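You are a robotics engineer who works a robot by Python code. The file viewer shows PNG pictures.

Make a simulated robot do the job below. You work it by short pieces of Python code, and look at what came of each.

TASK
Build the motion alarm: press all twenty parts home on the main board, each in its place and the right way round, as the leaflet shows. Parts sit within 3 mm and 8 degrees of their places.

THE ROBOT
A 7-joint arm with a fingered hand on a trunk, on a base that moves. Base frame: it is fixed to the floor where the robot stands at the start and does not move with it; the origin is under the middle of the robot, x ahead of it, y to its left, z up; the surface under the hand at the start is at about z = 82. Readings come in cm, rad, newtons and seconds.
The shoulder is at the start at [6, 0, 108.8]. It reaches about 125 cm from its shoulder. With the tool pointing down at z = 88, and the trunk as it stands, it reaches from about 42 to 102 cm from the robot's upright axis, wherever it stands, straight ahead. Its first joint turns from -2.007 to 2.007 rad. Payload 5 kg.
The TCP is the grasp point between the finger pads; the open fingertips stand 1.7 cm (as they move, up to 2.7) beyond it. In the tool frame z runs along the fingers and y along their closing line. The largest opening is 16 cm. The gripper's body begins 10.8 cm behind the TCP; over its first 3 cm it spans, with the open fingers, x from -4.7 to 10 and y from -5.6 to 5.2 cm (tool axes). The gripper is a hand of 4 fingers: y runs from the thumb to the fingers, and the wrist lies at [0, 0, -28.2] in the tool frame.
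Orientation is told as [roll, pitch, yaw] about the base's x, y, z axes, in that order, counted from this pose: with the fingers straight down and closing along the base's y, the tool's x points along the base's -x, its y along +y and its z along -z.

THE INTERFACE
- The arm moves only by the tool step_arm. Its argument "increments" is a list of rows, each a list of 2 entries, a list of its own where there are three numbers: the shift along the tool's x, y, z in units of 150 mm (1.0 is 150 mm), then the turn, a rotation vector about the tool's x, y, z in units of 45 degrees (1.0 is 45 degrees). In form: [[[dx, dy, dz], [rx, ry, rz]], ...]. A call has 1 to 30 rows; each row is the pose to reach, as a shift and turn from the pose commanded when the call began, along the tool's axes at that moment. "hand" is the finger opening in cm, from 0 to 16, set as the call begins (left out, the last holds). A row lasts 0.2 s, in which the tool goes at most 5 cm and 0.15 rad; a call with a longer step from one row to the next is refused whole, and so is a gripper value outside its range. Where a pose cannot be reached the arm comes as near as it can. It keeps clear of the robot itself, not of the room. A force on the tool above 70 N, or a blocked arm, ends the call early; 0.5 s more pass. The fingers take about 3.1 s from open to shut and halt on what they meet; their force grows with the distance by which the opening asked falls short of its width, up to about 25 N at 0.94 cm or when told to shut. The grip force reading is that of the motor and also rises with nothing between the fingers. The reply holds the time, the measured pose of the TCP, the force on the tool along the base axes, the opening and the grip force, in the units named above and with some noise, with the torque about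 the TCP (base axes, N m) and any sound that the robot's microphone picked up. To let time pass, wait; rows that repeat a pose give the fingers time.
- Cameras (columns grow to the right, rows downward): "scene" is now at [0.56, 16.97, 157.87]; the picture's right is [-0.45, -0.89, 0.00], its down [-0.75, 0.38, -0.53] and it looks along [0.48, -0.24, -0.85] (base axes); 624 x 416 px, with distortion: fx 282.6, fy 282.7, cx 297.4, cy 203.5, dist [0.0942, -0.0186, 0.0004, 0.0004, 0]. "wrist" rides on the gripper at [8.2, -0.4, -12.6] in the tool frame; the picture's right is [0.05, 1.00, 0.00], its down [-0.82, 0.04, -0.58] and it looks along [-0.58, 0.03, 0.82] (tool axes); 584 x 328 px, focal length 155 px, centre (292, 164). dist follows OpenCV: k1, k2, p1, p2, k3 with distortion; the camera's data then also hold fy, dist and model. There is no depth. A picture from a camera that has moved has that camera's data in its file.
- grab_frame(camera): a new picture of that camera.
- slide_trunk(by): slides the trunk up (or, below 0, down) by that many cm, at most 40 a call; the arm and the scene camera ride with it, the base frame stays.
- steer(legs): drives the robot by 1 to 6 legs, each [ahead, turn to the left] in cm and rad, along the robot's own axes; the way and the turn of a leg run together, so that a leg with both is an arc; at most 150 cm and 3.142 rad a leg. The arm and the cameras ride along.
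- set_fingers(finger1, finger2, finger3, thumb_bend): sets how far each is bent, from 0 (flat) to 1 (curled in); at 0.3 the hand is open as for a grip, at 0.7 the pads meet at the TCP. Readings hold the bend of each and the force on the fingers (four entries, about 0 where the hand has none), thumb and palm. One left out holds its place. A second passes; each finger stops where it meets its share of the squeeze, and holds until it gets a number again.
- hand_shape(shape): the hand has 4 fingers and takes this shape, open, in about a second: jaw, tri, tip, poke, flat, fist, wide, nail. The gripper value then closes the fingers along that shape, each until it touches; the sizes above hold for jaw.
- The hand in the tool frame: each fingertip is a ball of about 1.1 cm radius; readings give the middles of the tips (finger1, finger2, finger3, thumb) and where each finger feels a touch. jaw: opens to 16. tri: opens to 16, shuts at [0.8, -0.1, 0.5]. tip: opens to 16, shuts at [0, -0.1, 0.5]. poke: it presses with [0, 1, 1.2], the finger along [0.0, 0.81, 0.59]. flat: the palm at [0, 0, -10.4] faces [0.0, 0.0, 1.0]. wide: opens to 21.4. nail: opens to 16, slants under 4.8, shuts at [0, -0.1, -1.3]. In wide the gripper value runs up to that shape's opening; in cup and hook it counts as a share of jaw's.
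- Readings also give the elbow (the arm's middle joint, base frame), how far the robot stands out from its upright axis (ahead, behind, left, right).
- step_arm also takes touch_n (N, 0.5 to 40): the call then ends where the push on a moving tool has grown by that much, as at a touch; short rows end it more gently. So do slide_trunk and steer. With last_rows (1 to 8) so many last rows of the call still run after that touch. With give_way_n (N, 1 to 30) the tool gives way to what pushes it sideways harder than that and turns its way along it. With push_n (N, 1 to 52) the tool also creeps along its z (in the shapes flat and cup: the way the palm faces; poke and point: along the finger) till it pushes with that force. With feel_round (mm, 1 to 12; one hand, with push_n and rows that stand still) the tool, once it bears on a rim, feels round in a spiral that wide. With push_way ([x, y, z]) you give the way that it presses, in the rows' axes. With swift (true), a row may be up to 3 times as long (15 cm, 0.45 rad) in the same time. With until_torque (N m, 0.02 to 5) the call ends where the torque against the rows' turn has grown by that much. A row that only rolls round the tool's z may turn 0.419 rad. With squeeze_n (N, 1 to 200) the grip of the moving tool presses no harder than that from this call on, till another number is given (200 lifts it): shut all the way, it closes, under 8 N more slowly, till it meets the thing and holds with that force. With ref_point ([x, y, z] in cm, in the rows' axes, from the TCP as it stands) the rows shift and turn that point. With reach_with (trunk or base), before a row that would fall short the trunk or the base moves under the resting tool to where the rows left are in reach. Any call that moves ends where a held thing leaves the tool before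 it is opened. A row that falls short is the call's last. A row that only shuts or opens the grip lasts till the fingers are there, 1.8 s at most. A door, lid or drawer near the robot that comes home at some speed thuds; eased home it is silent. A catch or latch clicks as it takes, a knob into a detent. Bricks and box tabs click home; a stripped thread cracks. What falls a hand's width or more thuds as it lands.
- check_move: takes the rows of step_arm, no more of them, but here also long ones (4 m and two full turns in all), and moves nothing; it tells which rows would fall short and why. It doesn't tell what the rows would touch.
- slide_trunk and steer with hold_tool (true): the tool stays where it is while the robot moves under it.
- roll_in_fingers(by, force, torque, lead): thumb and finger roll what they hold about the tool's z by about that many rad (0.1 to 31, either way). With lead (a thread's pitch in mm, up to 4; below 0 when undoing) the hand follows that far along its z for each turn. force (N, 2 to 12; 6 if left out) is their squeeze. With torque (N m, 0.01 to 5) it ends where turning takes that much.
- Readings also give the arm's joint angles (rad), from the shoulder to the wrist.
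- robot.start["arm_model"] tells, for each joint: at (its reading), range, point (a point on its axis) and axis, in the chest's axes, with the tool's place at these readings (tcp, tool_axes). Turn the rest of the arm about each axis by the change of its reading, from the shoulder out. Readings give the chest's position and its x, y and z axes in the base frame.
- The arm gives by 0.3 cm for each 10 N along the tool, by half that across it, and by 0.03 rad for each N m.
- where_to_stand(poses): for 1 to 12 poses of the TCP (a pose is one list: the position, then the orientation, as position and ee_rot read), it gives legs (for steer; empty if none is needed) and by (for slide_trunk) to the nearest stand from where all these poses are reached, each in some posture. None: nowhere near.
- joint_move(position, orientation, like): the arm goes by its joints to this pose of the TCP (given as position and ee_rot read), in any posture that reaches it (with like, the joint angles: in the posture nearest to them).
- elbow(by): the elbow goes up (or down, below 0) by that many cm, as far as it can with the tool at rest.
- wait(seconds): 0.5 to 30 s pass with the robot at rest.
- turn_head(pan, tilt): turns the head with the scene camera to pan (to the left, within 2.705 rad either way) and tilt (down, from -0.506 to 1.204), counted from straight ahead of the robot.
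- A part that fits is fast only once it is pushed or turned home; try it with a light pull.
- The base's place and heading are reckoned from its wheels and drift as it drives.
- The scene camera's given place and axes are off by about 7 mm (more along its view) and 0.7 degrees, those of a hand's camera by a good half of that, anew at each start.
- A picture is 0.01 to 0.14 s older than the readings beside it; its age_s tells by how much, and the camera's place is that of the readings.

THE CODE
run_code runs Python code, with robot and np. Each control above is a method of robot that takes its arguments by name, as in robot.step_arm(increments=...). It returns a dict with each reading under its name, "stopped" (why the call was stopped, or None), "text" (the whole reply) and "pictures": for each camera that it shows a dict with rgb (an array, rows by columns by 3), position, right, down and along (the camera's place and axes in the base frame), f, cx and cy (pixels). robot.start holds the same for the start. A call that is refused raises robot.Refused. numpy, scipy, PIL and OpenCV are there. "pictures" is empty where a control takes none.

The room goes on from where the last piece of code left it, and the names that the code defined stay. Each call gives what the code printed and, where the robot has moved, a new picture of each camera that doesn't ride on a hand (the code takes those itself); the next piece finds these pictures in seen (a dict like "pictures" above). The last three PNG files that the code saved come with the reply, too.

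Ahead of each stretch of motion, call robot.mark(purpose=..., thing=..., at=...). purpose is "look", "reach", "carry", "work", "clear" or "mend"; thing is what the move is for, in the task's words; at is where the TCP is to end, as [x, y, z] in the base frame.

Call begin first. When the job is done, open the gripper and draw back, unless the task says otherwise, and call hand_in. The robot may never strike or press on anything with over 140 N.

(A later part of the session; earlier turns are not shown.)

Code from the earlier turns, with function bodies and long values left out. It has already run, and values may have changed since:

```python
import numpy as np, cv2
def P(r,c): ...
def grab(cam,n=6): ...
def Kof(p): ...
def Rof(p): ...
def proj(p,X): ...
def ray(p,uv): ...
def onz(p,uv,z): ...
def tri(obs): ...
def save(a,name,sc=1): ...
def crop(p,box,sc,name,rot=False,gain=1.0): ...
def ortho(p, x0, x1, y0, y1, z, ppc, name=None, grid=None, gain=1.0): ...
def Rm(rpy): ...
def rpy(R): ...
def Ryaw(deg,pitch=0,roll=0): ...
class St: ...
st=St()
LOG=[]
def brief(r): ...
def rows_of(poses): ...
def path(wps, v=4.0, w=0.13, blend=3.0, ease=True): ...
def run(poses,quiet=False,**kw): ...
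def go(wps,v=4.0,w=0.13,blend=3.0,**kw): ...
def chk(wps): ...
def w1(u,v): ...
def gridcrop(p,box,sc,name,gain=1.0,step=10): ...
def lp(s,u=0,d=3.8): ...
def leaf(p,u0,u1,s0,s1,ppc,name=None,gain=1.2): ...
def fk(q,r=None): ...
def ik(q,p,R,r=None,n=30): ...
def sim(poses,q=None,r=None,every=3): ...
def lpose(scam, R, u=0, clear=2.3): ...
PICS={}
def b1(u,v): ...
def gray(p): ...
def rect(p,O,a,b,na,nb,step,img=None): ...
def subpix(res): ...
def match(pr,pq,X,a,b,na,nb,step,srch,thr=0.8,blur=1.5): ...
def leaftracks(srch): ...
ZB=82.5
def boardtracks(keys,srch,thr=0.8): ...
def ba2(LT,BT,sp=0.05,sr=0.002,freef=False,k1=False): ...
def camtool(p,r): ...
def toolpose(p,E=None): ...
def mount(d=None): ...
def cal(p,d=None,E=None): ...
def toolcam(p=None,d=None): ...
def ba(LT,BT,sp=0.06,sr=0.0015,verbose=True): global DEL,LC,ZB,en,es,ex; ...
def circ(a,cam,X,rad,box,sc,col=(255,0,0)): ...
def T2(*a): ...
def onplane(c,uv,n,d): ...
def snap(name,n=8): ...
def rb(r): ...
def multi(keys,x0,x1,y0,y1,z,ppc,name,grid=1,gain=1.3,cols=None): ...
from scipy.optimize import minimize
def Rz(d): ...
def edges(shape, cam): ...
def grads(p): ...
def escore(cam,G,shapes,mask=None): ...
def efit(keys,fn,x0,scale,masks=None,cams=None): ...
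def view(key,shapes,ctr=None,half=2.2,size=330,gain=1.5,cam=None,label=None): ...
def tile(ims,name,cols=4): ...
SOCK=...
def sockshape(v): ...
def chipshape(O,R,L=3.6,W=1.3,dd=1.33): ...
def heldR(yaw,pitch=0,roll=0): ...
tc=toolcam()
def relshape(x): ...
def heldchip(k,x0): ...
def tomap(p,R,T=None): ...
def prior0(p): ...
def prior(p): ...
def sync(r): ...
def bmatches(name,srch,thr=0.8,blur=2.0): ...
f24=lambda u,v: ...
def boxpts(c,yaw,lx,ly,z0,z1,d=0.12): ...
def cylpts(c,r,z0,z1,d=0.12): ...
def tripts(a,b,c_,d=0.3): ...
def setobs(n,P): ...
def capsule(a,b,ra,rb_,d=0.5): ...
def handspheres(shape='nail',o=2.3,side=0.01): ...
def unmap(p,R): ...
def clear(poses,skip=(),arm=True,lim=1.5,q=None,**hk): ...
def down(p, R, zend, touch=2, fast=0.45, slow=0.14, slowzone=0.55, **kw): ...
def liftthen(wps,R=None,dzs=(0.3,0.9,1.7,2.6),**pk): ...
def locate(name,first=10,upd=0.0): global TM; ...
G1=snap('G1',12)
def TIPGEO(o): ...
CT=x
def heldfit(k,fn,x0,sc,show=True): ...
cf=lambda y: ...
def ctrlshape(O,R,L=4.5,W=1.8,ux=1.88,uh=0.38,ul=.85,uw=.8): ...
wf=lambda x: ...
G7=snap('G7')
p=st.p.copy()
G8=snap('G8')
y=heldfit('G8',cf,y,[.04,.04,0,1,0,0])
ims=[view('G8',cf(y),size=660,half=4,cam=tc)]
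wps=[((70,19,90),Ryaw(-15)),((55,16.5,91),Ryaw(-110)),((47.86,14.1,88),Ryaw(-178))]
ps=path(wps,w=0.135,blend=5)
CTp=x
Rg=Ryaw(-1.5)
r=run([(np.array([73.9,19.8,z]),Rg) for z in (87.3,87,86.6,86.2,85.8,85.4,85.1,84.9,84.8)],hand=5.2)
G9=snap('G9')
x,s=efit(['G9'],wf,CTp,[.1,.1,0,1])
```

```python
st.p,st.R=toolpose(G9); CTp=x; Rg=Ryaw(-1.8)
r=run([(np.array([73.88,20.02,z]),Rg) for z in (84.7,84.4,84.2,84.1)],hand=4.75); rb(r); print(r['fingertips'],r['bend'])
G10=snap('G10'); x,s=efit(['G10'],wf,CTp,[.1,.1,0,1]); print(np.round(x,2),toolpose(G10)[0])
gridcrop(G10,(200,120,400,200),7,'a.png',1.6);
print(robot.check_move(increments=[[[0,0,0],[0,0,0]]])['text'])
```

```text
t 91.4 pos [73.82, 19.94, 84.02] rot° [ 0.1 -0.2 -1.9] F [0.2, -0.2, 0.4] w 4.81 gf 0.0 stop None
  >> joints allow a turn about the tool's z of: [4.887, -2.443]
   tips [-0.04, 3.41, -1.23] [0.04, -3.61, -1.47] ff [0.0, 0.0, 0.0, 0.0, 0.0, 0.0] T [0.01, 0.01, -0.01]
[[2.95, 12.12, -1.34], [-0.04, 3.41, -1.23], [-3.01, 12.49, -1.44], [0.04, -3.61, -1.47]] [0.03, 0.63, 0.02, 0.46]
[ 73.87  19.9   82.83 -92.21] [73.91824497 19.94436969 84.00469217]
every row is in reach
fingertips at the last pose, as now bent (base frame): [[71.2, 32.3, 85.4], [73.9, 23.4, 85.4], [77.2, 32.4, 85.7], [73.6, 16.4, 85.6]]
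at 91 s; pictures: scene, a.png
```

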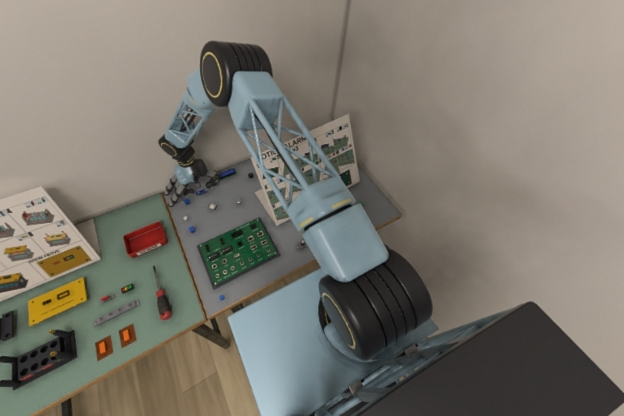

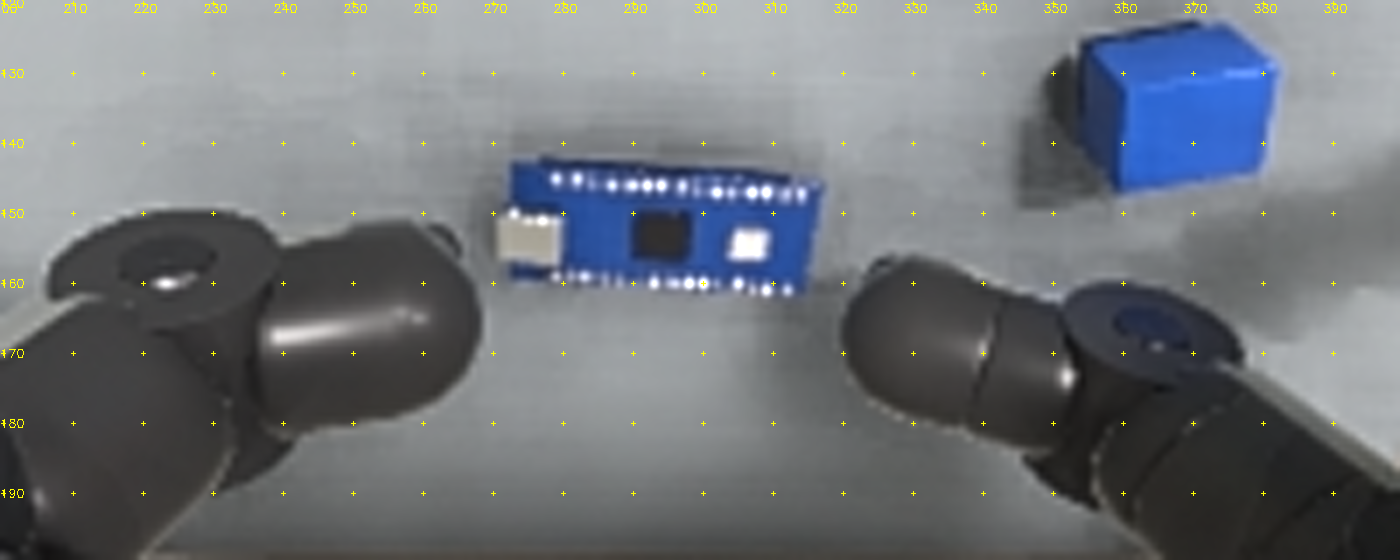

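```python
st.p,st.R=toolpose(G10); Rg=Ryaw(-2.0)
r=down(np.array([73.88,19.96]),Rg,81.6,slowzone=0.9,fast=0.35); rb(r); print(r['fingertips'])
G11=snap('G11'); zt=toolpose(G11)[0][2]-82.83; y=heldfit('G11',cf,[0,-0.05,zt,-90,0,0],[.05,.06,0,1,0,0]); ims=[view('G11',cf(y),size=660,half=4,cam=tc)]
if r['position'][2]<82.1:
    r=run([(st.p,st.R)]*4,hand=3.5,squeeze_n=6,push_n=3); rb(r); print(r['fingertips'])
    G12=snap('G12'); y=heldfit('G12',cf,y,[.04,.06,0,1,0,0]); ims.append(view('G12',cf(y),size=660,half=4,cam=tc)); print(toolpose(G12)[0])
tile(ims,'a.png')
```

```text
t 94.2 pos [73.64, 20.1, 81.98] rot° [-0.1  0.2 -2.4] F [-0.2, -0.2, 1.0] w 4.8 gf 0.0 stop stopped in row 12: the force on the tool changed by as much as was asked; the commanded pose now lies on the row's line, as far along as the tool got
  >> touch: [-, [-0.48, 2.84, -0.09], -, -]
  >> joints allow a turn about the tool's z of: [4.887, -2.443]
  >> stopped in row 12: the force on the tool changed by as much as was asked; the commanded pose now lies on the row's line, as far along as the tool got
   tips [-0.04, 3.41, -1.23] [0.04, -3.61, -1.47] ff [0.0, 0.6, 0.0, 0.0, 0.1, 0.1] T [-0.01, 0.03, -0.01]
[[3.01, 12.54, -1.51], [-0.04, 3.41, -1.23], [-3.01, 12.49, -1.44], [0.04, -3.61, -1.47]]
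G11 [ 0.000e+00 -2.000e-02 -1.000e+00 -9.088e+01  0.000e+00  0.000e+00] 0.127
t 95.9 pos [73.7, 20.25, 82.2] rot° [ 1.1  0.1 -2.4] F [0.0, 1.7, 9.6] w 3.93 gf 5.6 stop None
  >> mean force: [-0.26, 1.43, 5.55]
  >> touch: [[2.94, 11.12, 0.41], [0.05, 2.41, -0.54], [-3.02, 11.2, 0.42], [0.03, -2.19, -1.37]]
  >> joints allow a turn about the tool's z of: [4.887, -2.443]
   tips [-0.01, 2.83, -1.34] [0.04, -3.4, -1.36] ff [2.7, 3.1, 2.7, 0.0, 3.5, 0.0] T [0.71, 0.0, 0.02]
[[3.0, 11.15, -0.47], [-0.01, 2.83, -1.34], [-3.02, 11.26, -0.52], [0.04, -3.4, -1.36]]
G12 [ 5.000e-02  1.100e-01 -1.000e+00 -9.235e+01  0.000e+00  0.000e+00] 0.12
[73.82688188 20.23075926 82.14664931]
at 96 s; pictures: scene, a.png
```

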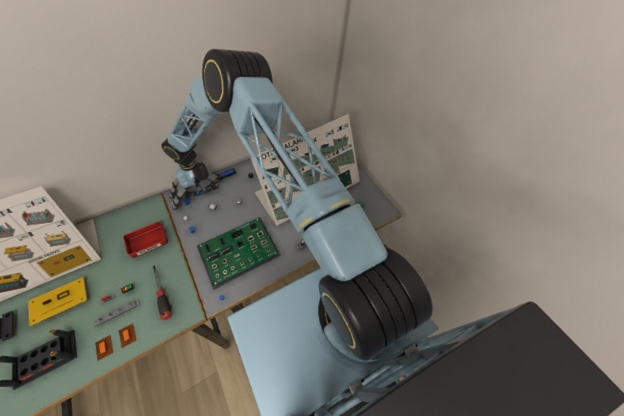

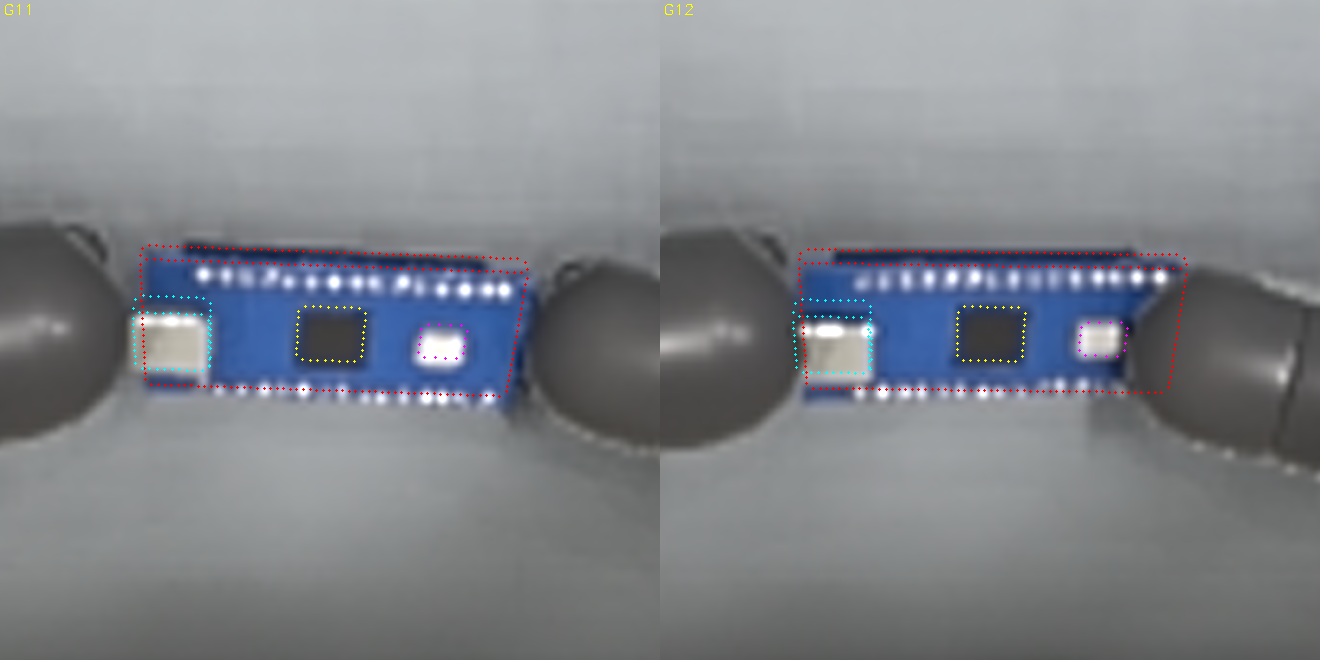

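```python
r=robot.set_fingers(finger1=0,finger3=0); st.r=r; brief(r); rb(r); print(r['fingertips'],r['bend'])
G13=snap('G13'); y=heldfit('G13',cf,y,[.04,.06,0,1,0,0]); print(toolpose(G13)[0])
tile([view('G12',[],ctr=[0,1.5,-.8],size=660,half=2.5,cam=tc),view('G13',[],ctr=[0,1.5,-.8],size=660,half=2.5,cam=tc)],'a.png')
```

```text
t 96.9 pos [73.71, 20.09, 82.0] rot° [ 0.3  0.2 -2.5] F [0.2, 0.2, 5.8] w 13.95 gf 5.5 stop None
  >> mean force: [0.09, 0.71, 7.76]
  >> touch: [-, [0.04, 2.45, -0.56], -, [-0.01, -2.09, -1.46]]
   tips [0.08, 2.72, -1.46] [0.02, -3.21, -1.55] ff [0.0, 7.2, 0.0, 0.0, 3.4, 0.0] T [0.1, 0.02, 0.01]
[[2.99, 11.96, -1.03], [0.08, 2.72, -1.46], [-3.0, 12.01, -1.12], [0.02, -3.21, -1.55]] [0.06, 0.67, 0.06, 0.5]
G13 [ 3.00e-02  2.10e-01 -1.00e+00 -9.35e+01  0.00e+00  0.00e+00] 0.105
[73.81918162 20.10261105 81.96812519]
at 97 s; pictures: scene, a.png
```

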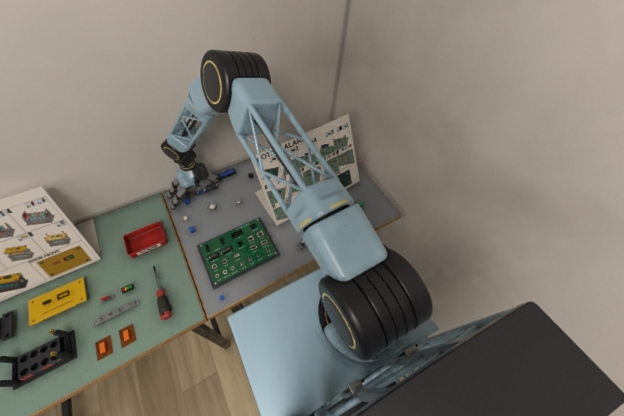

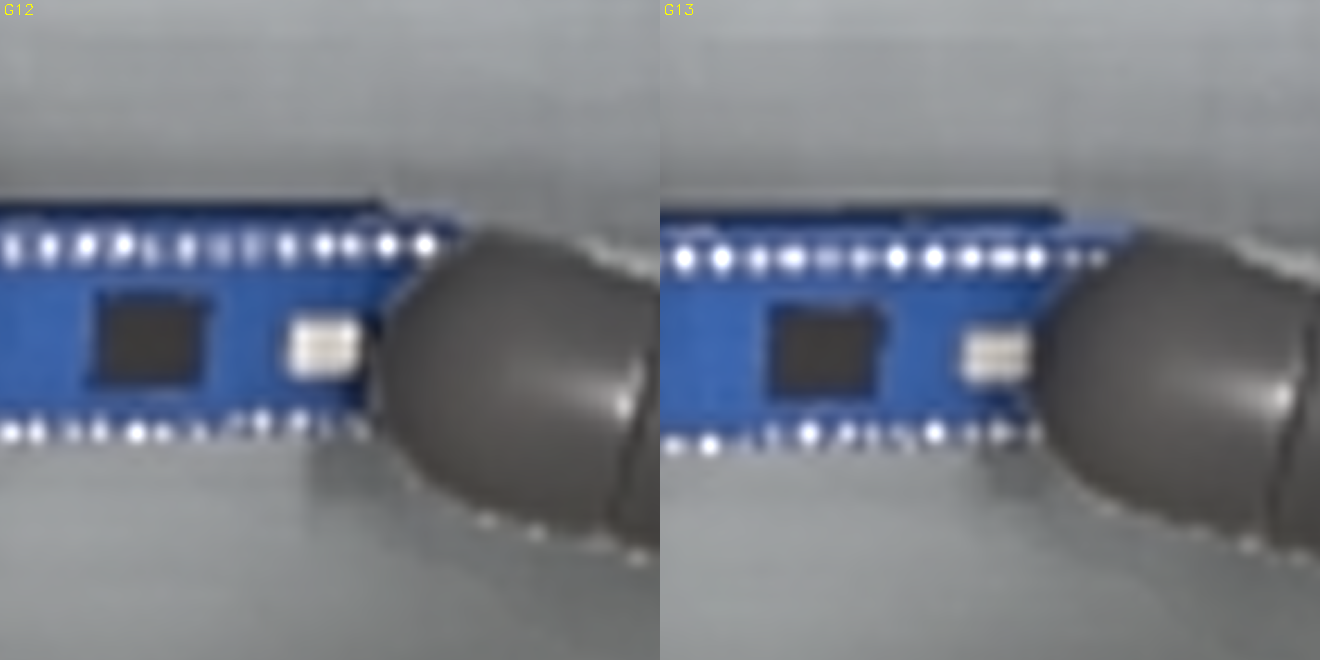

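```python
st.p,st.R=toolpose(G13); st.p=st.p-[0,0,0.17]; Rg=Ryaw(-2.4); st.R=Rg; p=st.p.copy()
robot.mark(purpose='mend',thing='controller',at=[73.4,19.3,82.1])
r=run([(p+[0,0,d],Rg) for d in (0.15,0.3,0.9,1.8,2.1)],hand=4.7); rb(r); print(r['fingertips'])
G14=snap('G14'); x=[73.8,20.3,82.83,-93]
for it in range(2): x,s=efit(['G14'],wf,x,[.1,.15,0,2])
print(np.round(x,2),s,toolpose(G14)[0]); CTp=x
tile([view('G14',wf(x),size=660,half=4)],'a.png')
Rq=Ryaw(x[3]+90,-5,2.2); print(Rq[:,2])
```

```text
t 98.4 pos [73.79, 20.11, 83.86] rot° [ 0.   0.2 -2.4] F [-0.7, -0.8, 0.3] w 4.8 gf 0.0 stop None
  >> joints allow a turn about the tool's z of: [4.887, -2.443]
   tips [0.01, 3.37, -1.2] [0.01, -3.62, -1.43] ff [0.0, 0.0, 0.0, 0.1, 0.0, 0.1] T [0.01, 0.01, -0.02]
[[3.01, 12.43, -1.38], [0.01, 3.37, -1.2], [-2.99, 12.53, -1.46], [0.01, -3.62, -1.43]]
[ 73.76  20.26  82.83 -93.14] 0.12013833007934716 [73.81904489 20.13090985 83.75994246]
[ 0.08906122  0.03356565 -0.99546042]
at 98 s; pictures: scene, a.png
```

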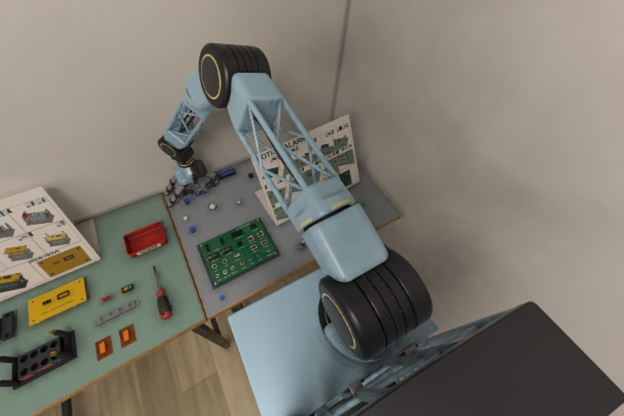

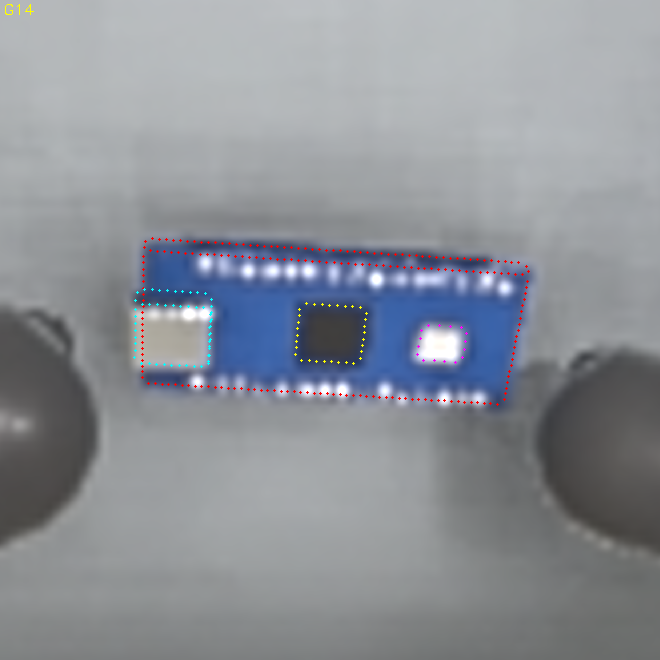

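```python
st.p,st.R=toolpose(G14)
Ra=Ryaw(0,-5,2.2); Rb=Ryaw(-15,-5,2.2); A=np.array([76.15,20.4,82.1]); Bp=np.array([73.3,19.35,82.1])
ps1=path([((76.15,20.4,83.9),Ra),(A,Ra)],v=0.8,w=0.04,blend=0.8)
sp,sR=st.p,st.R; st.p,st.R=A,Ra; ps2=path([((75.6,20.35,82.1),Ryaw(-2,-5,2.2)),(Bp,Rb)],v=0.4,w=0.04,blend=0.4); st.p,st.R=sp,sR
clear(ps1+ps2,o=1.0,lim=1.2)
r=run(ps1,hand=1.0,touch_n=3); rb(r); print(r['fingertips'])
G15=snap('G15'); print(toolpose(G15)[0])
tile([view('G15',wf(CTp),size=660,half=4)],'a.png')
```

```text
clear(16): [('th-table', 0.15, 6), ('f2-table', 0.24, 6), ('wrist-backwall', 0.52, 0), ('f1-table', 0.55, 15), ('f3-backwall', 0.74, 15), ('f3-table', 1.07, 6)] q [-0.08  1.21  0.27  1.45 -0.59  0.47 -0.62]
t 100.5 pos [75.93, 20.33, 82.16] rot° [ 2.  -4.8 -0.1] F [0.8, 0.0, -0.5] w 1.06 gf 0.0 stop None
  >> joints allow a turn about the tool's z of: [5.061, -2.443]
   tips [0.04, 1.6, -1.27] [0.01, -1.82, -1.4] ff [0.1, 0.0, 0.0, 0.1, 0.0, 0.0] T [0.01, 0.01, 0.01]
[[3.04, 12.23, -1.27], [0.04, 1.6, -1.27], [-2.98, 12.37, -1.45], [0.01, -1.82, -1.4]]
[76.08253014 20.34823562 82.1420537 ]
at 101 s; pictures: scene, a.png
```

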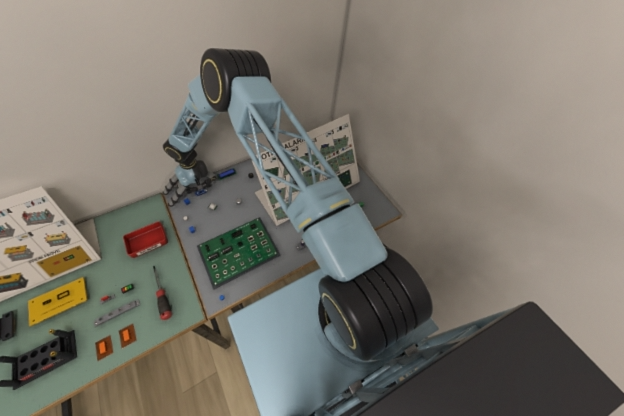

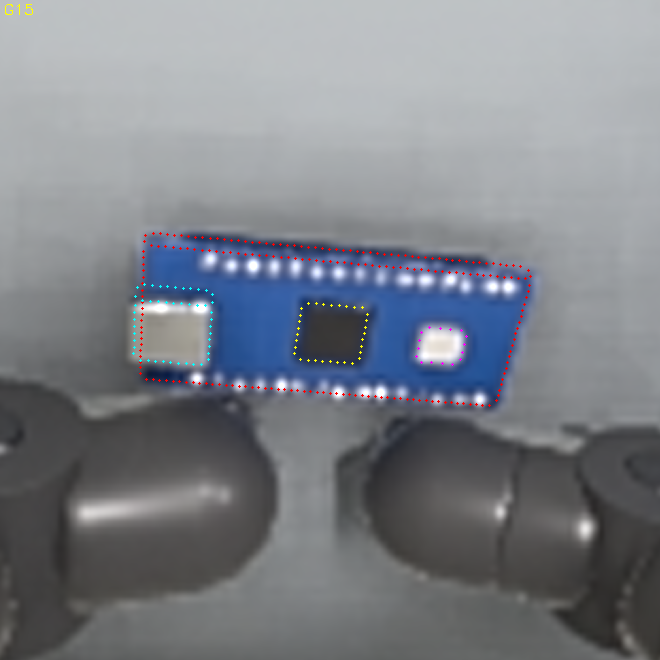

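```python
ps2=path([((75.6,20.35,82.02),Ryaw(-2,-5,2.2)),(Bp-[0,0,.06],Rb)],v=0.4,w=0.04,blend=0.4)
r=run(ps2,touch_n=4); rb(r)
G16=snap('G16'); x=[71.35,19.8,82.83,-105]
for it in range(2): x,s=efit(['G16'],wf,x,[.15,.15,0,2])
print(np.round(x,2),s,toolpose(G16)[0]); CTp=x
def pirshape(O,R,L=3.2,W=2.4,hs=2.3,h=.33,t=.2): return [('box',O,R,L,W,-t,0),('box',O,R,hs,hs,0,h)]
pf=lambda x:pirshape(np.array(x[:3]),Rz(x[3]),*x[4:])
px=[64.6,18.25,82.8,40,3.2,2.4,2.3,.33]
for it in range(2): px,s=efit(['C1','G1','G16'],pf,px,[.08,.08,.08,1.5,.05,.05,.05,.05])
print(np.round(px,2),s)
tile([view('G16',wf(x),size=440,half=4)]+[view(k,pf(px),size=440,half=2.6,gain=1) for k in('C1','G1','G16','B1','E2')],'a.png',3)
```

```text
t 102.8 pos [73.05, 19.24, 82.23] rot° [  2.3  -5.1 -15.2] F [-0.1, -1.1, -0.4] w 1.05 gf 0.1 stop None
  >> joints allow a turn about the tool's z of: [4.887, -2.793]
   tips [0.04, 1.6, -1.27] [0.01, -1.82, -1.4] ff [0.1, 0.0, 0.0, 0.1, 0.0, 0.0] T [0.04, -0.02, 0.01]
[  71.32   19.77   82.83 -106.86] 0.0641738889648036 [73.1590768  19.26067822 82.14124823]
[64.64 18.34 82.84 40.87  3.15  2.36  2.36  0.14] 0.19887771398847662
at 103 s; pictures: scene, a.png
```

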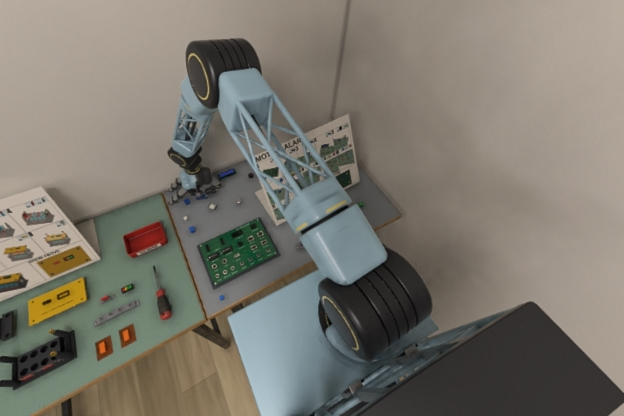

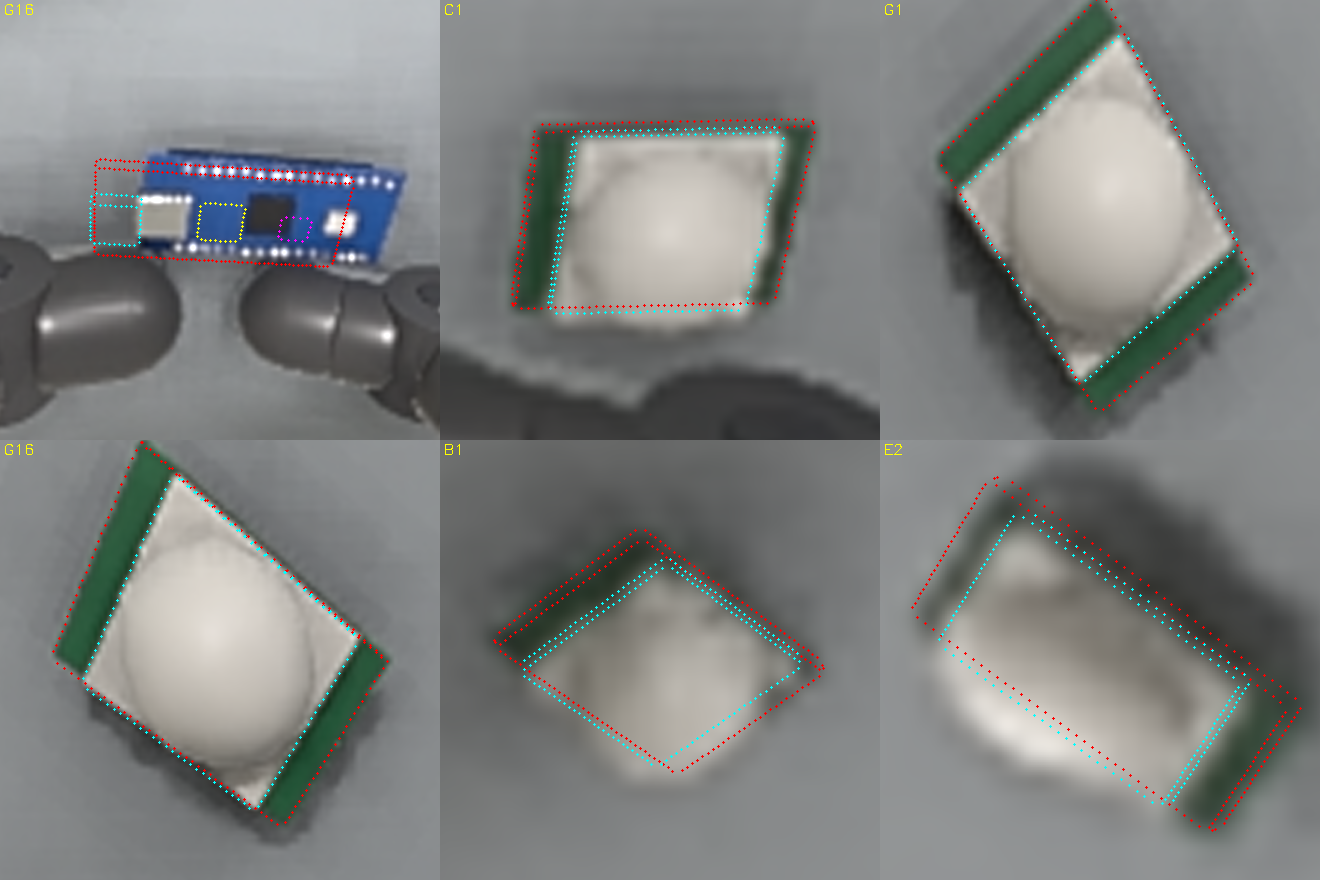

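```python
PIR=px; setobs('pir',np.r_[boxpts(px[:2],px[3],3.2,2.4,82,83.15),cylpts(px[:2],1.0,83,83.7),cylpts(px[:2],0.7,83,84.2)])
x=[71.45,20.68,82.83,-106.5]
for it in range(2): x,s=efit(['G16'],wf,x,[.1,.1,0,1.5])
print(np.round(x,2),s); CTp=x
setobs('white',cylpts(onz(cal(G1),[b1(416,658)],83.3)[0],.85,82,83.3))
st.p,st.R=toolpose(G16); Rg=Ryaw(x[3]+180,0,2); p=np.r_[x[:2],0]+0.14*Rg[:,1]
ps=path([((73.2,19.4,85),Ryaw(-12,-4,2)),((72,20.3,86),Ryaw(30,0,2)),(np.r_[p[:2],85.3],Ryaw(x[3]+176,0,2)),(np.r_[p[:2],84.3],Rg)],v=2,w=0.135,blend=1.5)
clear(ps+[(np.r_[p[:2],81.93],Rg)],o=2.9,lim=1.2,skip=('table',))
clear([(np.r_[p[:2],81.93],Rg)],o=1.5,side=0.15,lim=1.2,skip=('table',));
```

```text
[  71.41   20.61   82.83 -105.58] 0.12046156470596434
clear(15): [('f3-relA', 0.48, 14), ('th-backwall', 0.53, 13), ('f3-backwall', 1.07, 0), ('f2-pir', 1.17, 14)] q [ 0.12  1.33  0.64  1.39 -0.95  0.77 -2.01]
clear(1): [('th-backwall', 0.8, 0)] q [ 0.16  1.36  0.71  1.39 -1.04  0.82 -1.97]
at 103 s; pictures: none, as the robot has not moved
```

```python
Rg=Ryaw(73.5,0,2)
ps=path([((73.2,19.4,85),Ryaw(-12,-4,2)),((71.8,20.3,86),Ryaw(30,0,2)),(np.r_[p[:2],85.3],Ryaw(69,0,2)),(np.r_[p[:2],84.3],Rg)],v=2,w=0.135,blend=1.5)
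robot.mark(purpose='mend',thing='controller',at=[p[0],p[1],82])
r=run(ps,hand=2.8); rb(r)
G17=snap('G17')
x,s=efit(['G17'],wf,CTp,[.15,.15,0,1.5]); x,s=efit(['G17'],wf,x,[.1,.1,0,1]); print(np.round(x,2),s,toolpose(G17)[0]); CTp=x
crop(G17,(0,0,584,328),2.4,'b.png',False,1.2)
tile([view('G17',wf(x),size=660,half=4)],'a.png')
```

```text
t 106.2 pos [71.13, 20.71, 84.37] rot° [ 2.1  0.3 73.5] F [-0.5, 0.0, 1.3] w 2.76 gf 0.0 stop None
  >> joints allow a turn about the tool's z of: [6.283, -1.047]
   tips [0.02, 2.52, -1.18] [-0.02, -2.73, -1.3] ff [0.0, 0.0, 0.1, 0.0, 0.1, 0.0] T [-0.02, -0.02, 0.01]
[  71.42   20.58   82.83 -107.5 ] 0.13674484854104682 [71.26799322 20.74157004 84.29809101]
at 106 s; pictures: scene, b.png, a.png
```

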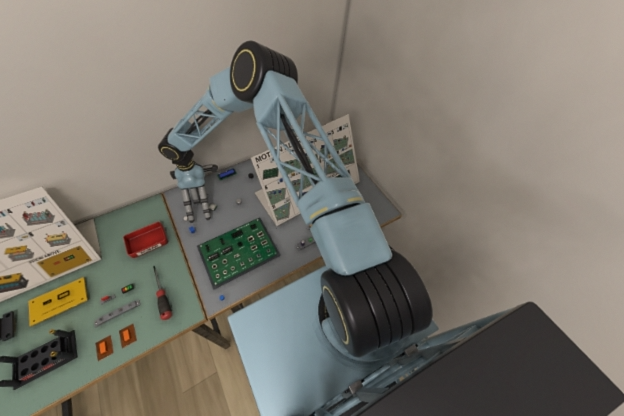

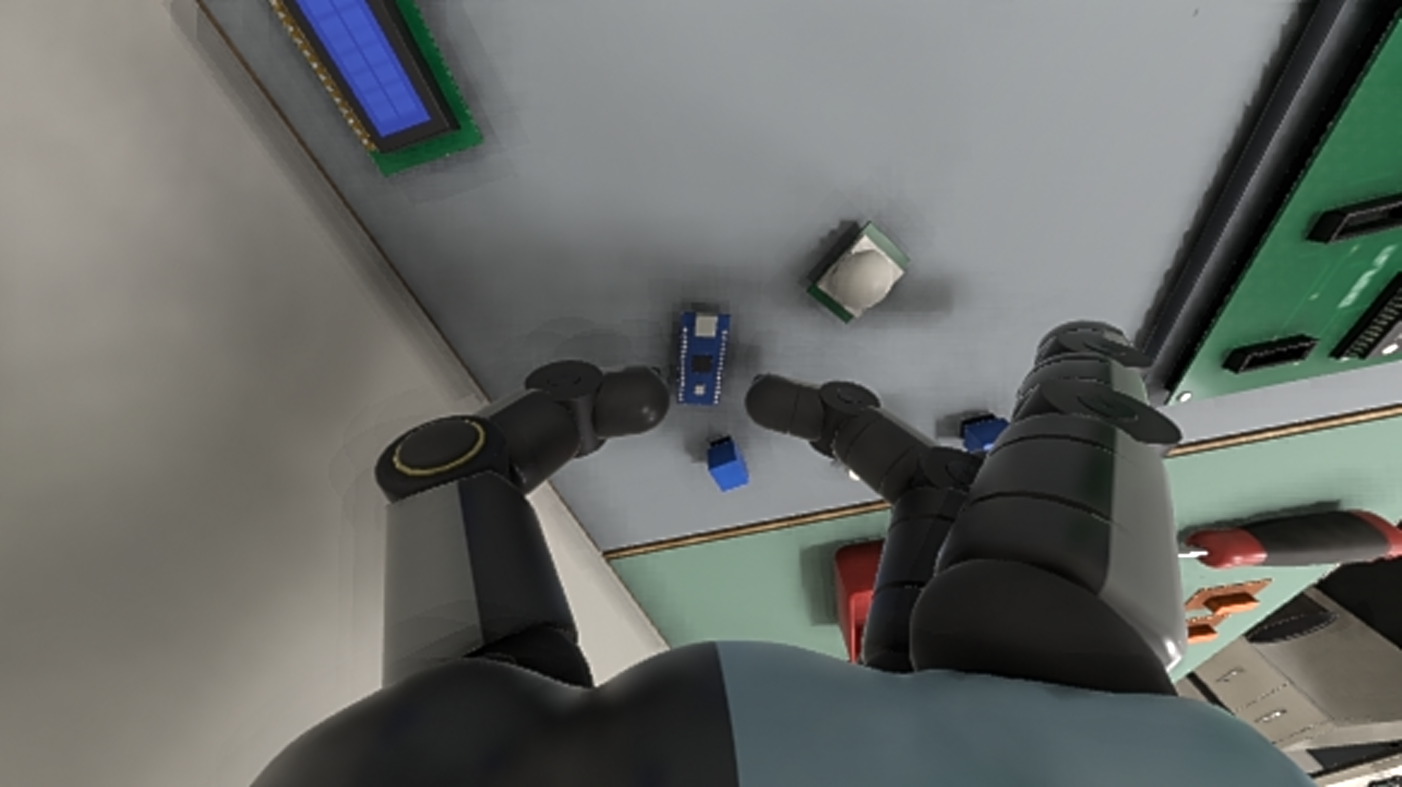

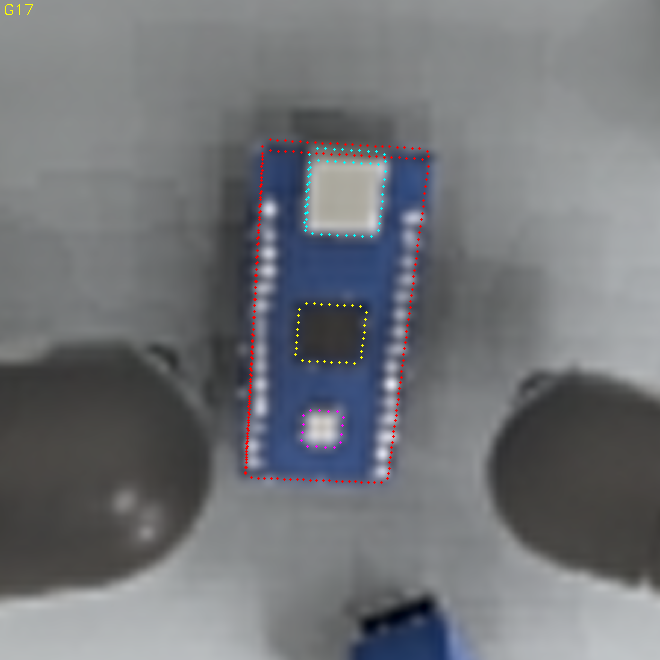

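```python
st.p,st.R=toolpose(G17); Rg=Ryaw(73.0,0,2); p=np.r_[CTp[:2],0]+0.14*Rg[:,1]
r=down(p,Rg,81.6,slowzone=0.7); rb(r)
G18=snap('G18'); cf=lambda y:ctrlshape(np.array(y[:3]),heldR(y[3],y[4],y[5]),*CT[4:])
y=heldfit('G18',cf,[0,-0.14,-0.92,0,0,2],[.06,.08,0,1,0,0]); ims=[view('G18',cf(y),size=660,half=4,cam=tc)]
r=run([(st.p,st.R)]*2,hand=0.8,squeeze_n=6,push_n=4); rb(r); print(r['fingertips'])
r=robot.set_fingers(finger1=0,finger3=0); st.r=r; brief(r); rb(r); print(r['fingertips'])
G19=snap('G19'); y=heldfit('G19',cf,y,[.04,.06,0,1,0,0]); ims.append(view('G19',cf(y),size=660,half=4,cam=tc)); print(toolpose(G19)[0])
tile(ims,'a.png')
```

```text
t 108.9 pos [71.24, 20.57, 81.87] rot° [ 1.9 -0.2 73.1] F [0.0, -0.9, 1.3] w 2.8 gf 0.0 stop stopped in row 10: the force on the tool changed by as much as was asked; the commanded pose now lies on the row's line, as far along as the tool got
  >> touch: [-, -, -, [-0.03, -2.66, -0.03]]
  >> joints allow a turn about the tool's z of: [6.283, -1.047]
  >> stopped in row 10: the force on the tool changed by as much as was asked; the commanded pose now lies on the row's line, as far along as the tool got
   tips [0.02, 2.52, -1.18] [-0.02, -2.73, -1.3] ff [0.0, 0.0, 0.1, 0.1, 1.8, 0.0] T [0.01, -0.08, -0.01]
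G18 [ 0.02 -0.03 -0.92  0.51  0.    2.  ] 0.151
t 110.8 pos [71.04, 20.73, 81.92] rot° [ 3.  -0.2 72.8] F [-3.6, 1.1, 6.5] w 1.57 gf 5.2 stop None
  >> mean force: [-1.68, 0.52, 6.31]
  >> touch: [[3.04, 10.89, 0.53], [-0.05, 0.82, -0.94], [-3.01, 10.95, 0.55], [-0.02, -1.22, -0.93]]
  >> joints allow a turn about the tool's z of: [6.283, -1.047]
   tips [-0.03, 1.68, -1.34] [-0.03, -2.22, -1.48] ff [2.9, 2.5, 3.1, 0.0, 2.8, 0.0] T [0.18, 0.64, 0.03]
[[3.01, 10.95, -0.27], [-0.03, 1.68, -1.34], [-2.94, 10.9, -0.21], [-0.03, -2.22, -1.48]]
t 111.7 pos [71.23, 20.66, 81.88] rot° [ 2.1 -0.2 72.9] F [-0.5, 0.3, 3.6] w 12.67 gf 3.8 stop None
  >> mean force: [-0.93, 0.58, 4.55]
  >> touch: [-, [-0.12, 0.82, -0.85], -, [0.02, -1.14, -1.0]]
   tips [-0.01, 1.63, -1.29] [-0.05, -2.04, -1.55] ff [0.0, 5.1, 0.0, 0.0, 3.5, 0.0] T [0.01, 0.0, -0.03]
[[3.01, 11.69, -0.87], [-0.01, 1.63, -1.29], [-3.01, 11.73, -0.89], [-0.05, -2.04, -1.55]]
G19 [-0.02  0.04 -0.92  0.61  0.    2.  ] 0.068
[71.32502183 20.69463635 81.81101716]
at 112 s; pictures: scene, a.png
```

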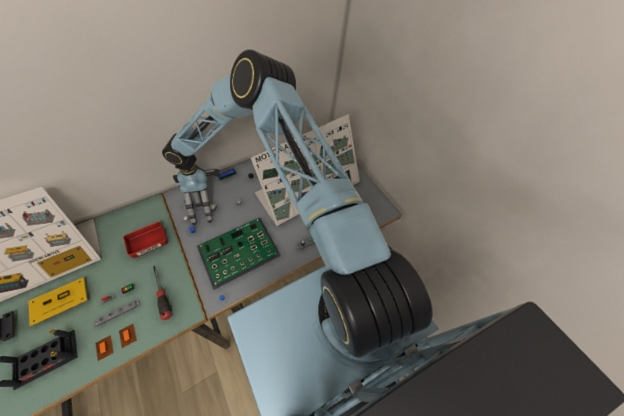

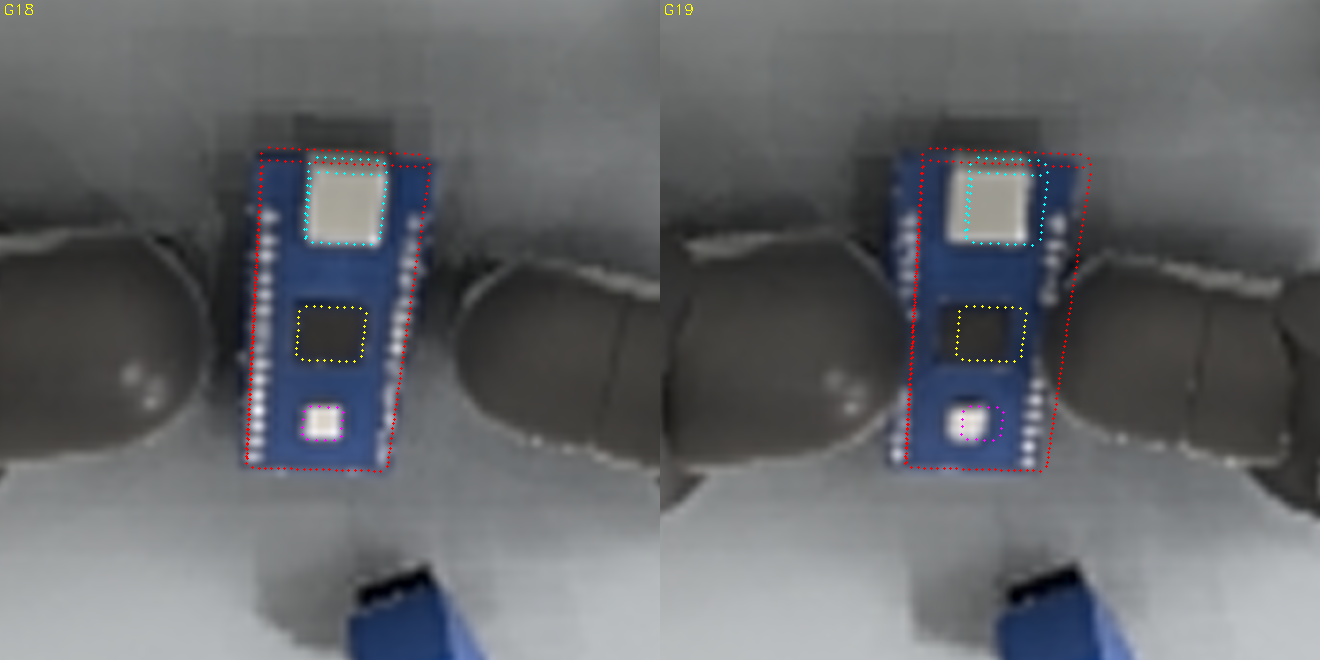

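```python
def efit(keys,fn,x0,scale,masks=None,cams=None,grid=0.3):
    cams=cams or [cal(PICS[k]) for k in keys]; Gs=[grads(PICS[k]) for k in keys]; x0=np.array(x0,float); scale=np.array(scale,float); fr=scale>0
    sc=lambda x:sum(escore(c,G,fn(x),masks[i] if masks else None) for i,(c,G) in enumerate(zip(cams,Gs)))/len(cams)
    if grid:
        g=np.arange(-grid,grid+.01,0.075); best=max(((sc(np.r_[x0[0]+a,x0[1]+b,x0[2:]])-0.03*(a*a+b*b),a,b) for a in(g if fr[0] else[0]) for b in(g if fr[1] else[0]))); x0[:2]+=best[1:]
    def full(y): x=x0.copy(); x[fr]+=y*scale[fr]; return x
    f=lambda y:-sc(full(y))+0.0003*(y@y)
    n=fr.sum(); s=minimize(f,np.zeros(n),method='Nelder-Mead',options=dict(initial_simplex=np.r_[np.zeros((1,n)),np.eye(n)*0.7],xatol=0.03,fatol=1e-5,maxfev=500))
    return full(s.x),-s.fun
y=heldfit('G19',cf,y,[.04,.06,0,1,0,0])
st.p,st.R=toolpose(G19); st.p=st.p-[0,0,.1]; p=st.p.copy()
robot.mark(purpose='carry',thing='controller',at=[48.1,14.1,84])
r=run([(p+[-0.03*d,0,d],st.R) for d in (0.25,0.7,1.4,2.2)]); rb(r); print(r['fingertips'])
G20=snap('G20'); y=heldfit('G20',cf,y,[.04,.04,0,1,0,0])
tile([view('G20',cf(y),size=660,half=4,cam=tc)],'a.png')
```

```text
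G19 [-0.03 -0.15 -0.92  0.29  0.    2.  ] 0.113
t 113.0 pos [71.14, 20.45, 83.8] rot° [ 1.9 -0.1 72.9] F [-0.7, 0.4, -0.2] w 12.88 gf 1.9 stop None
  >> touch: [-, [-0.09, 0.72, -0.5], -, [0.02, -1.33, -0.45]]
  >> joints allow a turn about the tool's z of: [6.283, -1.047]
   tips [0.0, 1.37, -1.31] [-0.05, -1.92, -1.58] ff [0.0, 1.6, 0.1, 0.1, 1.7, 0.0] T [0.0, 0.01, 0.02]
[[3.05, 11.96, -1.2], [0.0, 1.37, -1.31], [-2.93, 12.45, -1.34], [-0.05, -1.92, -1.58]]
G20 [ 0.28 -0.32 -0.92  0.11  0.    2.  ] 0.091
at 113 s; pictures: scene, a.png
```

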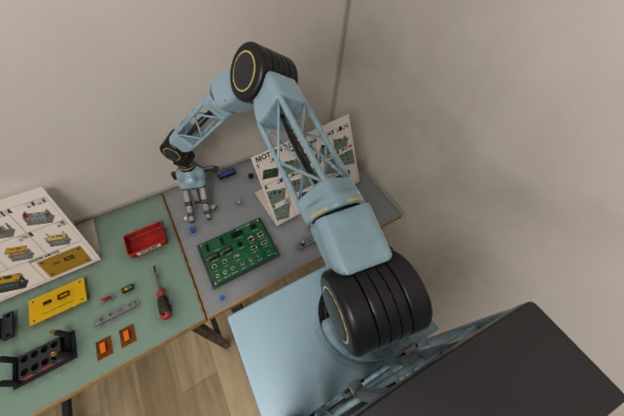

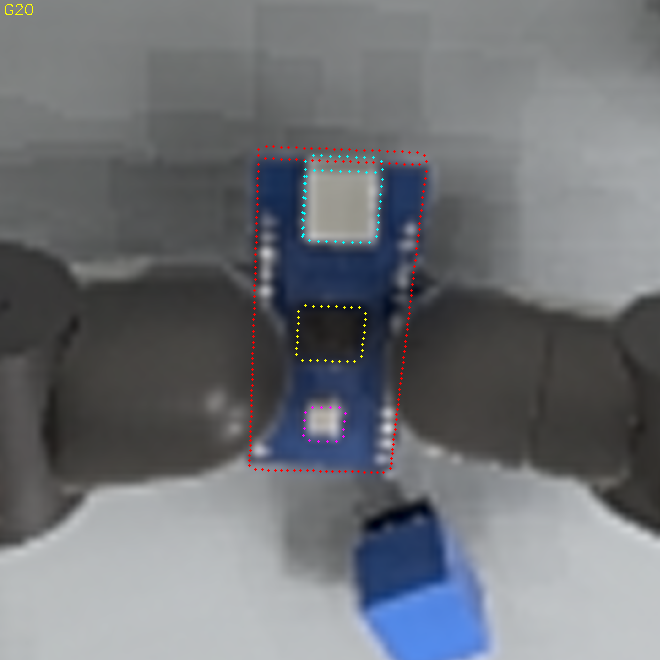

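```python
y=heldfit('G20',cf,[-0.03,-0.32,-0.48,0,0,0],[.04,.04,0,1,0,0])
SOCK['ctrl'][1:3]=[47.84,14.1]
st.p,st.R=toolpose(G20)
wps=[((70,20,88),Ryaw(62,0,1)),((57,16.5,89.5),Ryaw(-10)),((48.16,14.13,88),Ryaw(-80)),((48.16,14.13,86),Ryaw(-89))]
ps=path(wps,v=3,w=0.12,blend=3); clear(ps,o=1.0,side=0.03)
r=run(ps); rb(r)
H1=snap('H1',12); t,R=locate('H1')
y=heldfit('H1',cf,y,[.04,.04,0,1,0,0])
print('bottom',t+R@(y[:3]+[0,0,.8]))
def toworld(shapes,t,R): return [(s[0],t+R@s[1],R@s[2])+tuple(s[3:]) for s in shapes]
tile([view('H1',sockshape(SOCK['ctrl'])+toworld(cf(y),t,R),size=700,half=4,gain=2),view('H1',[],ctr=[47.84,14.1,ZB],size=700,half=4,gain=2)],'a.png')
```

```text
G20 [-0.01 -0.3  -0.48  0.2   0.    0.  ] 0.1
clear(25): [] q [-0.29  0.94  0.    2.12 -0.01  0.08  0.28]
t 118.4 pos [48.11, 14.24, 86.09] rot° [  0.   -0.1 -88.9] F [-0.1, 0.0, -0.4] w 13.19 gf 1.4 stop None
  >> touch: [-, [0.06, 0.71, -0.48], -, [-0.01, -1.25, -0.4]]
  >> joints allow a turn about the tool's z of: [4.014, -4.538]
   tips [0.0, 1.37, -1.31] [-0.05, -1.92, -1.58] ff [0.1, 1.7, 0.0, 0.1, 2.1, 0.1] T [0.0, -0.01, -0.02]
H1 n 9 res 0.18 E [-0.03  0.02  0.07] [ 0.0016  0.0019 -0.0005] tcp [48.19 14.21 86.08] [-1.400e-01 -5.000e-02 -8.882e+01]
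H1 [ 0.02 -0.3  -0.48  0.38  0.    0.  ] 0.123
bottom [47.88779016 14.22492796 85.75680178]
at 118 s; pictures: scene, a.png
```

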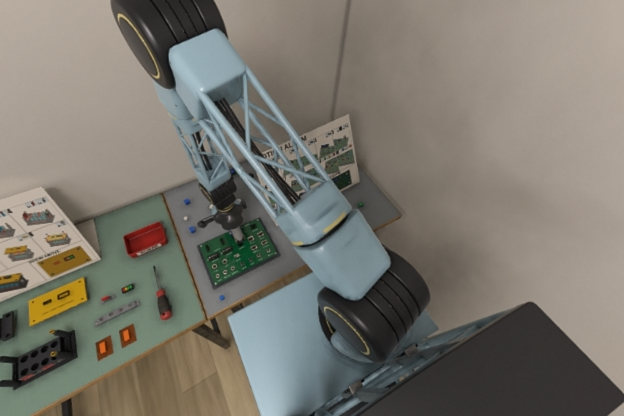

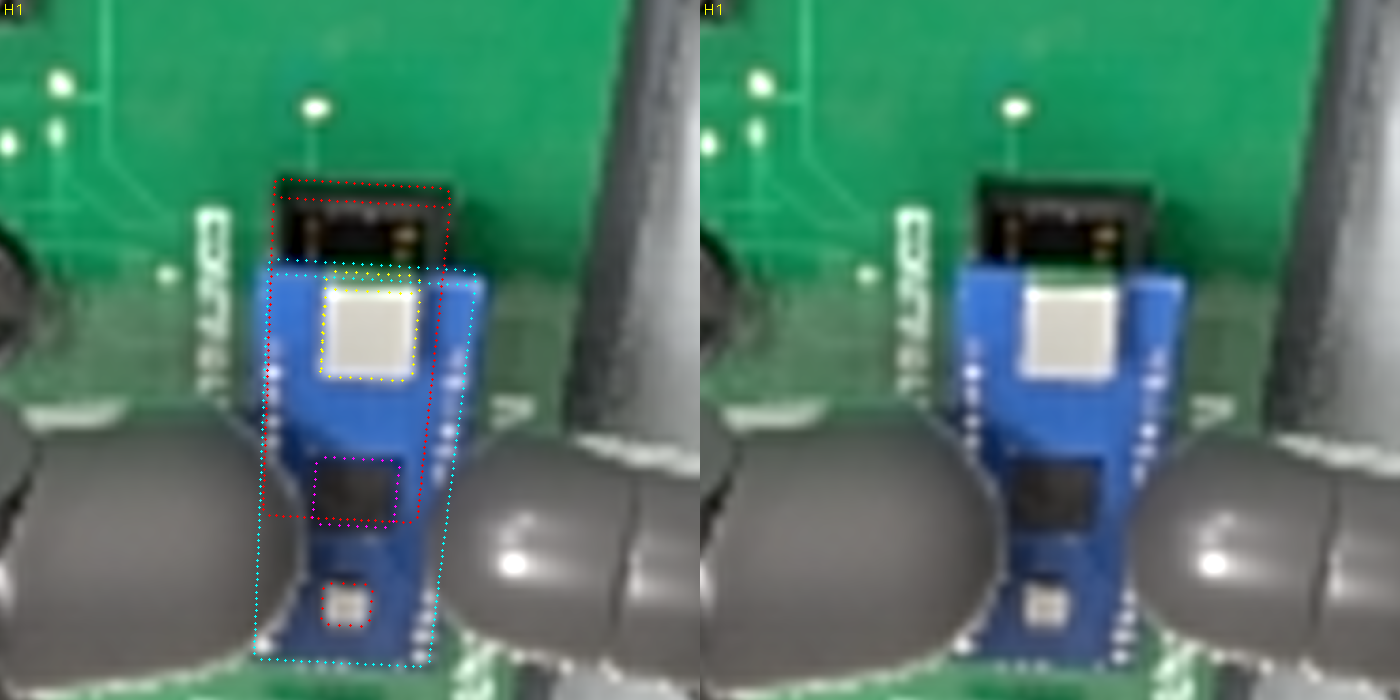

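```python
SOCK['ctrl'][1:3]=[47.87,14.09]
st.p,st.R=t,R; Rp=Ryaw(-88.7)
r=go([(np.r_[t[:2]+[-0.02,-0.10],84.7],Rp)],v=1.0)
H2=snap('H2'); t,R=locate('H2')
y=heldfit('H2',cf,[-0.01,-0.3,-0.44,.3,0,0],[.04,.04,0,1,0,0]); b_=t+R@(y[:3]+[0,0,.8]); print('bottom',b_)
ims=[view('H2',sockshape(SOCK['ctrl'])+toworld(cf(y),t,R),size=700,half=4,gain=2)]
st.p,st.R=t,R; p=np.r_[t[:2]+np.array(SOCK['ctrl'][1:3])-b_[:2],t[2]]
r=run([(p+[0,0,-d],R) for d in np.arange(0.12,1.2,0.13)],touch_n=2.5); rb(r)
H3=snap('H3'); t,R=locate('H3')
y=heldfit('H3',cf,y,[.04,.04,0,1,0,0]); b_=t+R@(y[:3]+[0,0,.8]); print('bottom',b_)
ims.append(view('H3',sockshape(SOCK['ctrl'])+toworld(cf(y),t,R),size=700,half=4,gain=2)); tile(ims,'a.png')
```

```text
t 119.3 pos [48.04, 14.01, 84.8] rot° [  0.1  -0.1 -88.8] F [0.4, -0.6, 0.2] w 13.19 gf 1.7 stop None
  >> touch: [-, [0.02, 0.68, -0.5], -, [-0.03, -1.29, -0.39]]
  >> joints allow a turn about the tool's z of: [4.014, -4.538]
H2 n 10 res 0.16 E [-0.02  0.08  0.05] [ 0.0009  0.0004 -0.0028] tcp [48.14 14.04 84.84] [-1.000e-02 -9.000e-02 -8.887e+01]
H2 [-0.   -0.3  -0.44  0.37  0.    0.  ] 0.127
bottom [47.84354997 14.03190211 84.4809807 ]
t 121.3 pos [48.06, 14.06, 84.21] rot° [  0.1  -0.1 -88.8] F [0.3, -0.6, 0.4] w 13.12 gf 3.3 stop stopped in row 8: the force on the tool changed by as much as was asked; the commanded pose now lies on the row's line, as far along as the tool got
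  >> touch: [-, [-0.02, 0.73, -0.44], -, [0.08, -1.35, -0.4]]
  >> joints allow a turn about the tool's z of: [4.014, -4.538]
  >> stopped in row 8: the force on the tool changed by as much as was asked; the commanded pose now lies on the row's line, as far along as the tool got
   tips [0.0, 1.37, -1.31] [-0.05, -1.92, -1.58] ff [0.1, 3.0, 0.0, 0.1, 3.1, 0.0] T [-0.04, -0.04, -0.06]
H3 n 10 res 0.2 E [-0.03  0.06  0.02] [ 0.0001  0.0013 -0.0025] tcp [48.13 14.09 84.17] [-7.000e-02 -1.000e-01 -8.886e+01]
H3 [-0.02 -0.29 -0.44  0.26  0.    0.  ] 0.125
bottom [47.84164159 14.05965612 83.8068777 ]
at 121 s; pictures: scene, a.png
```

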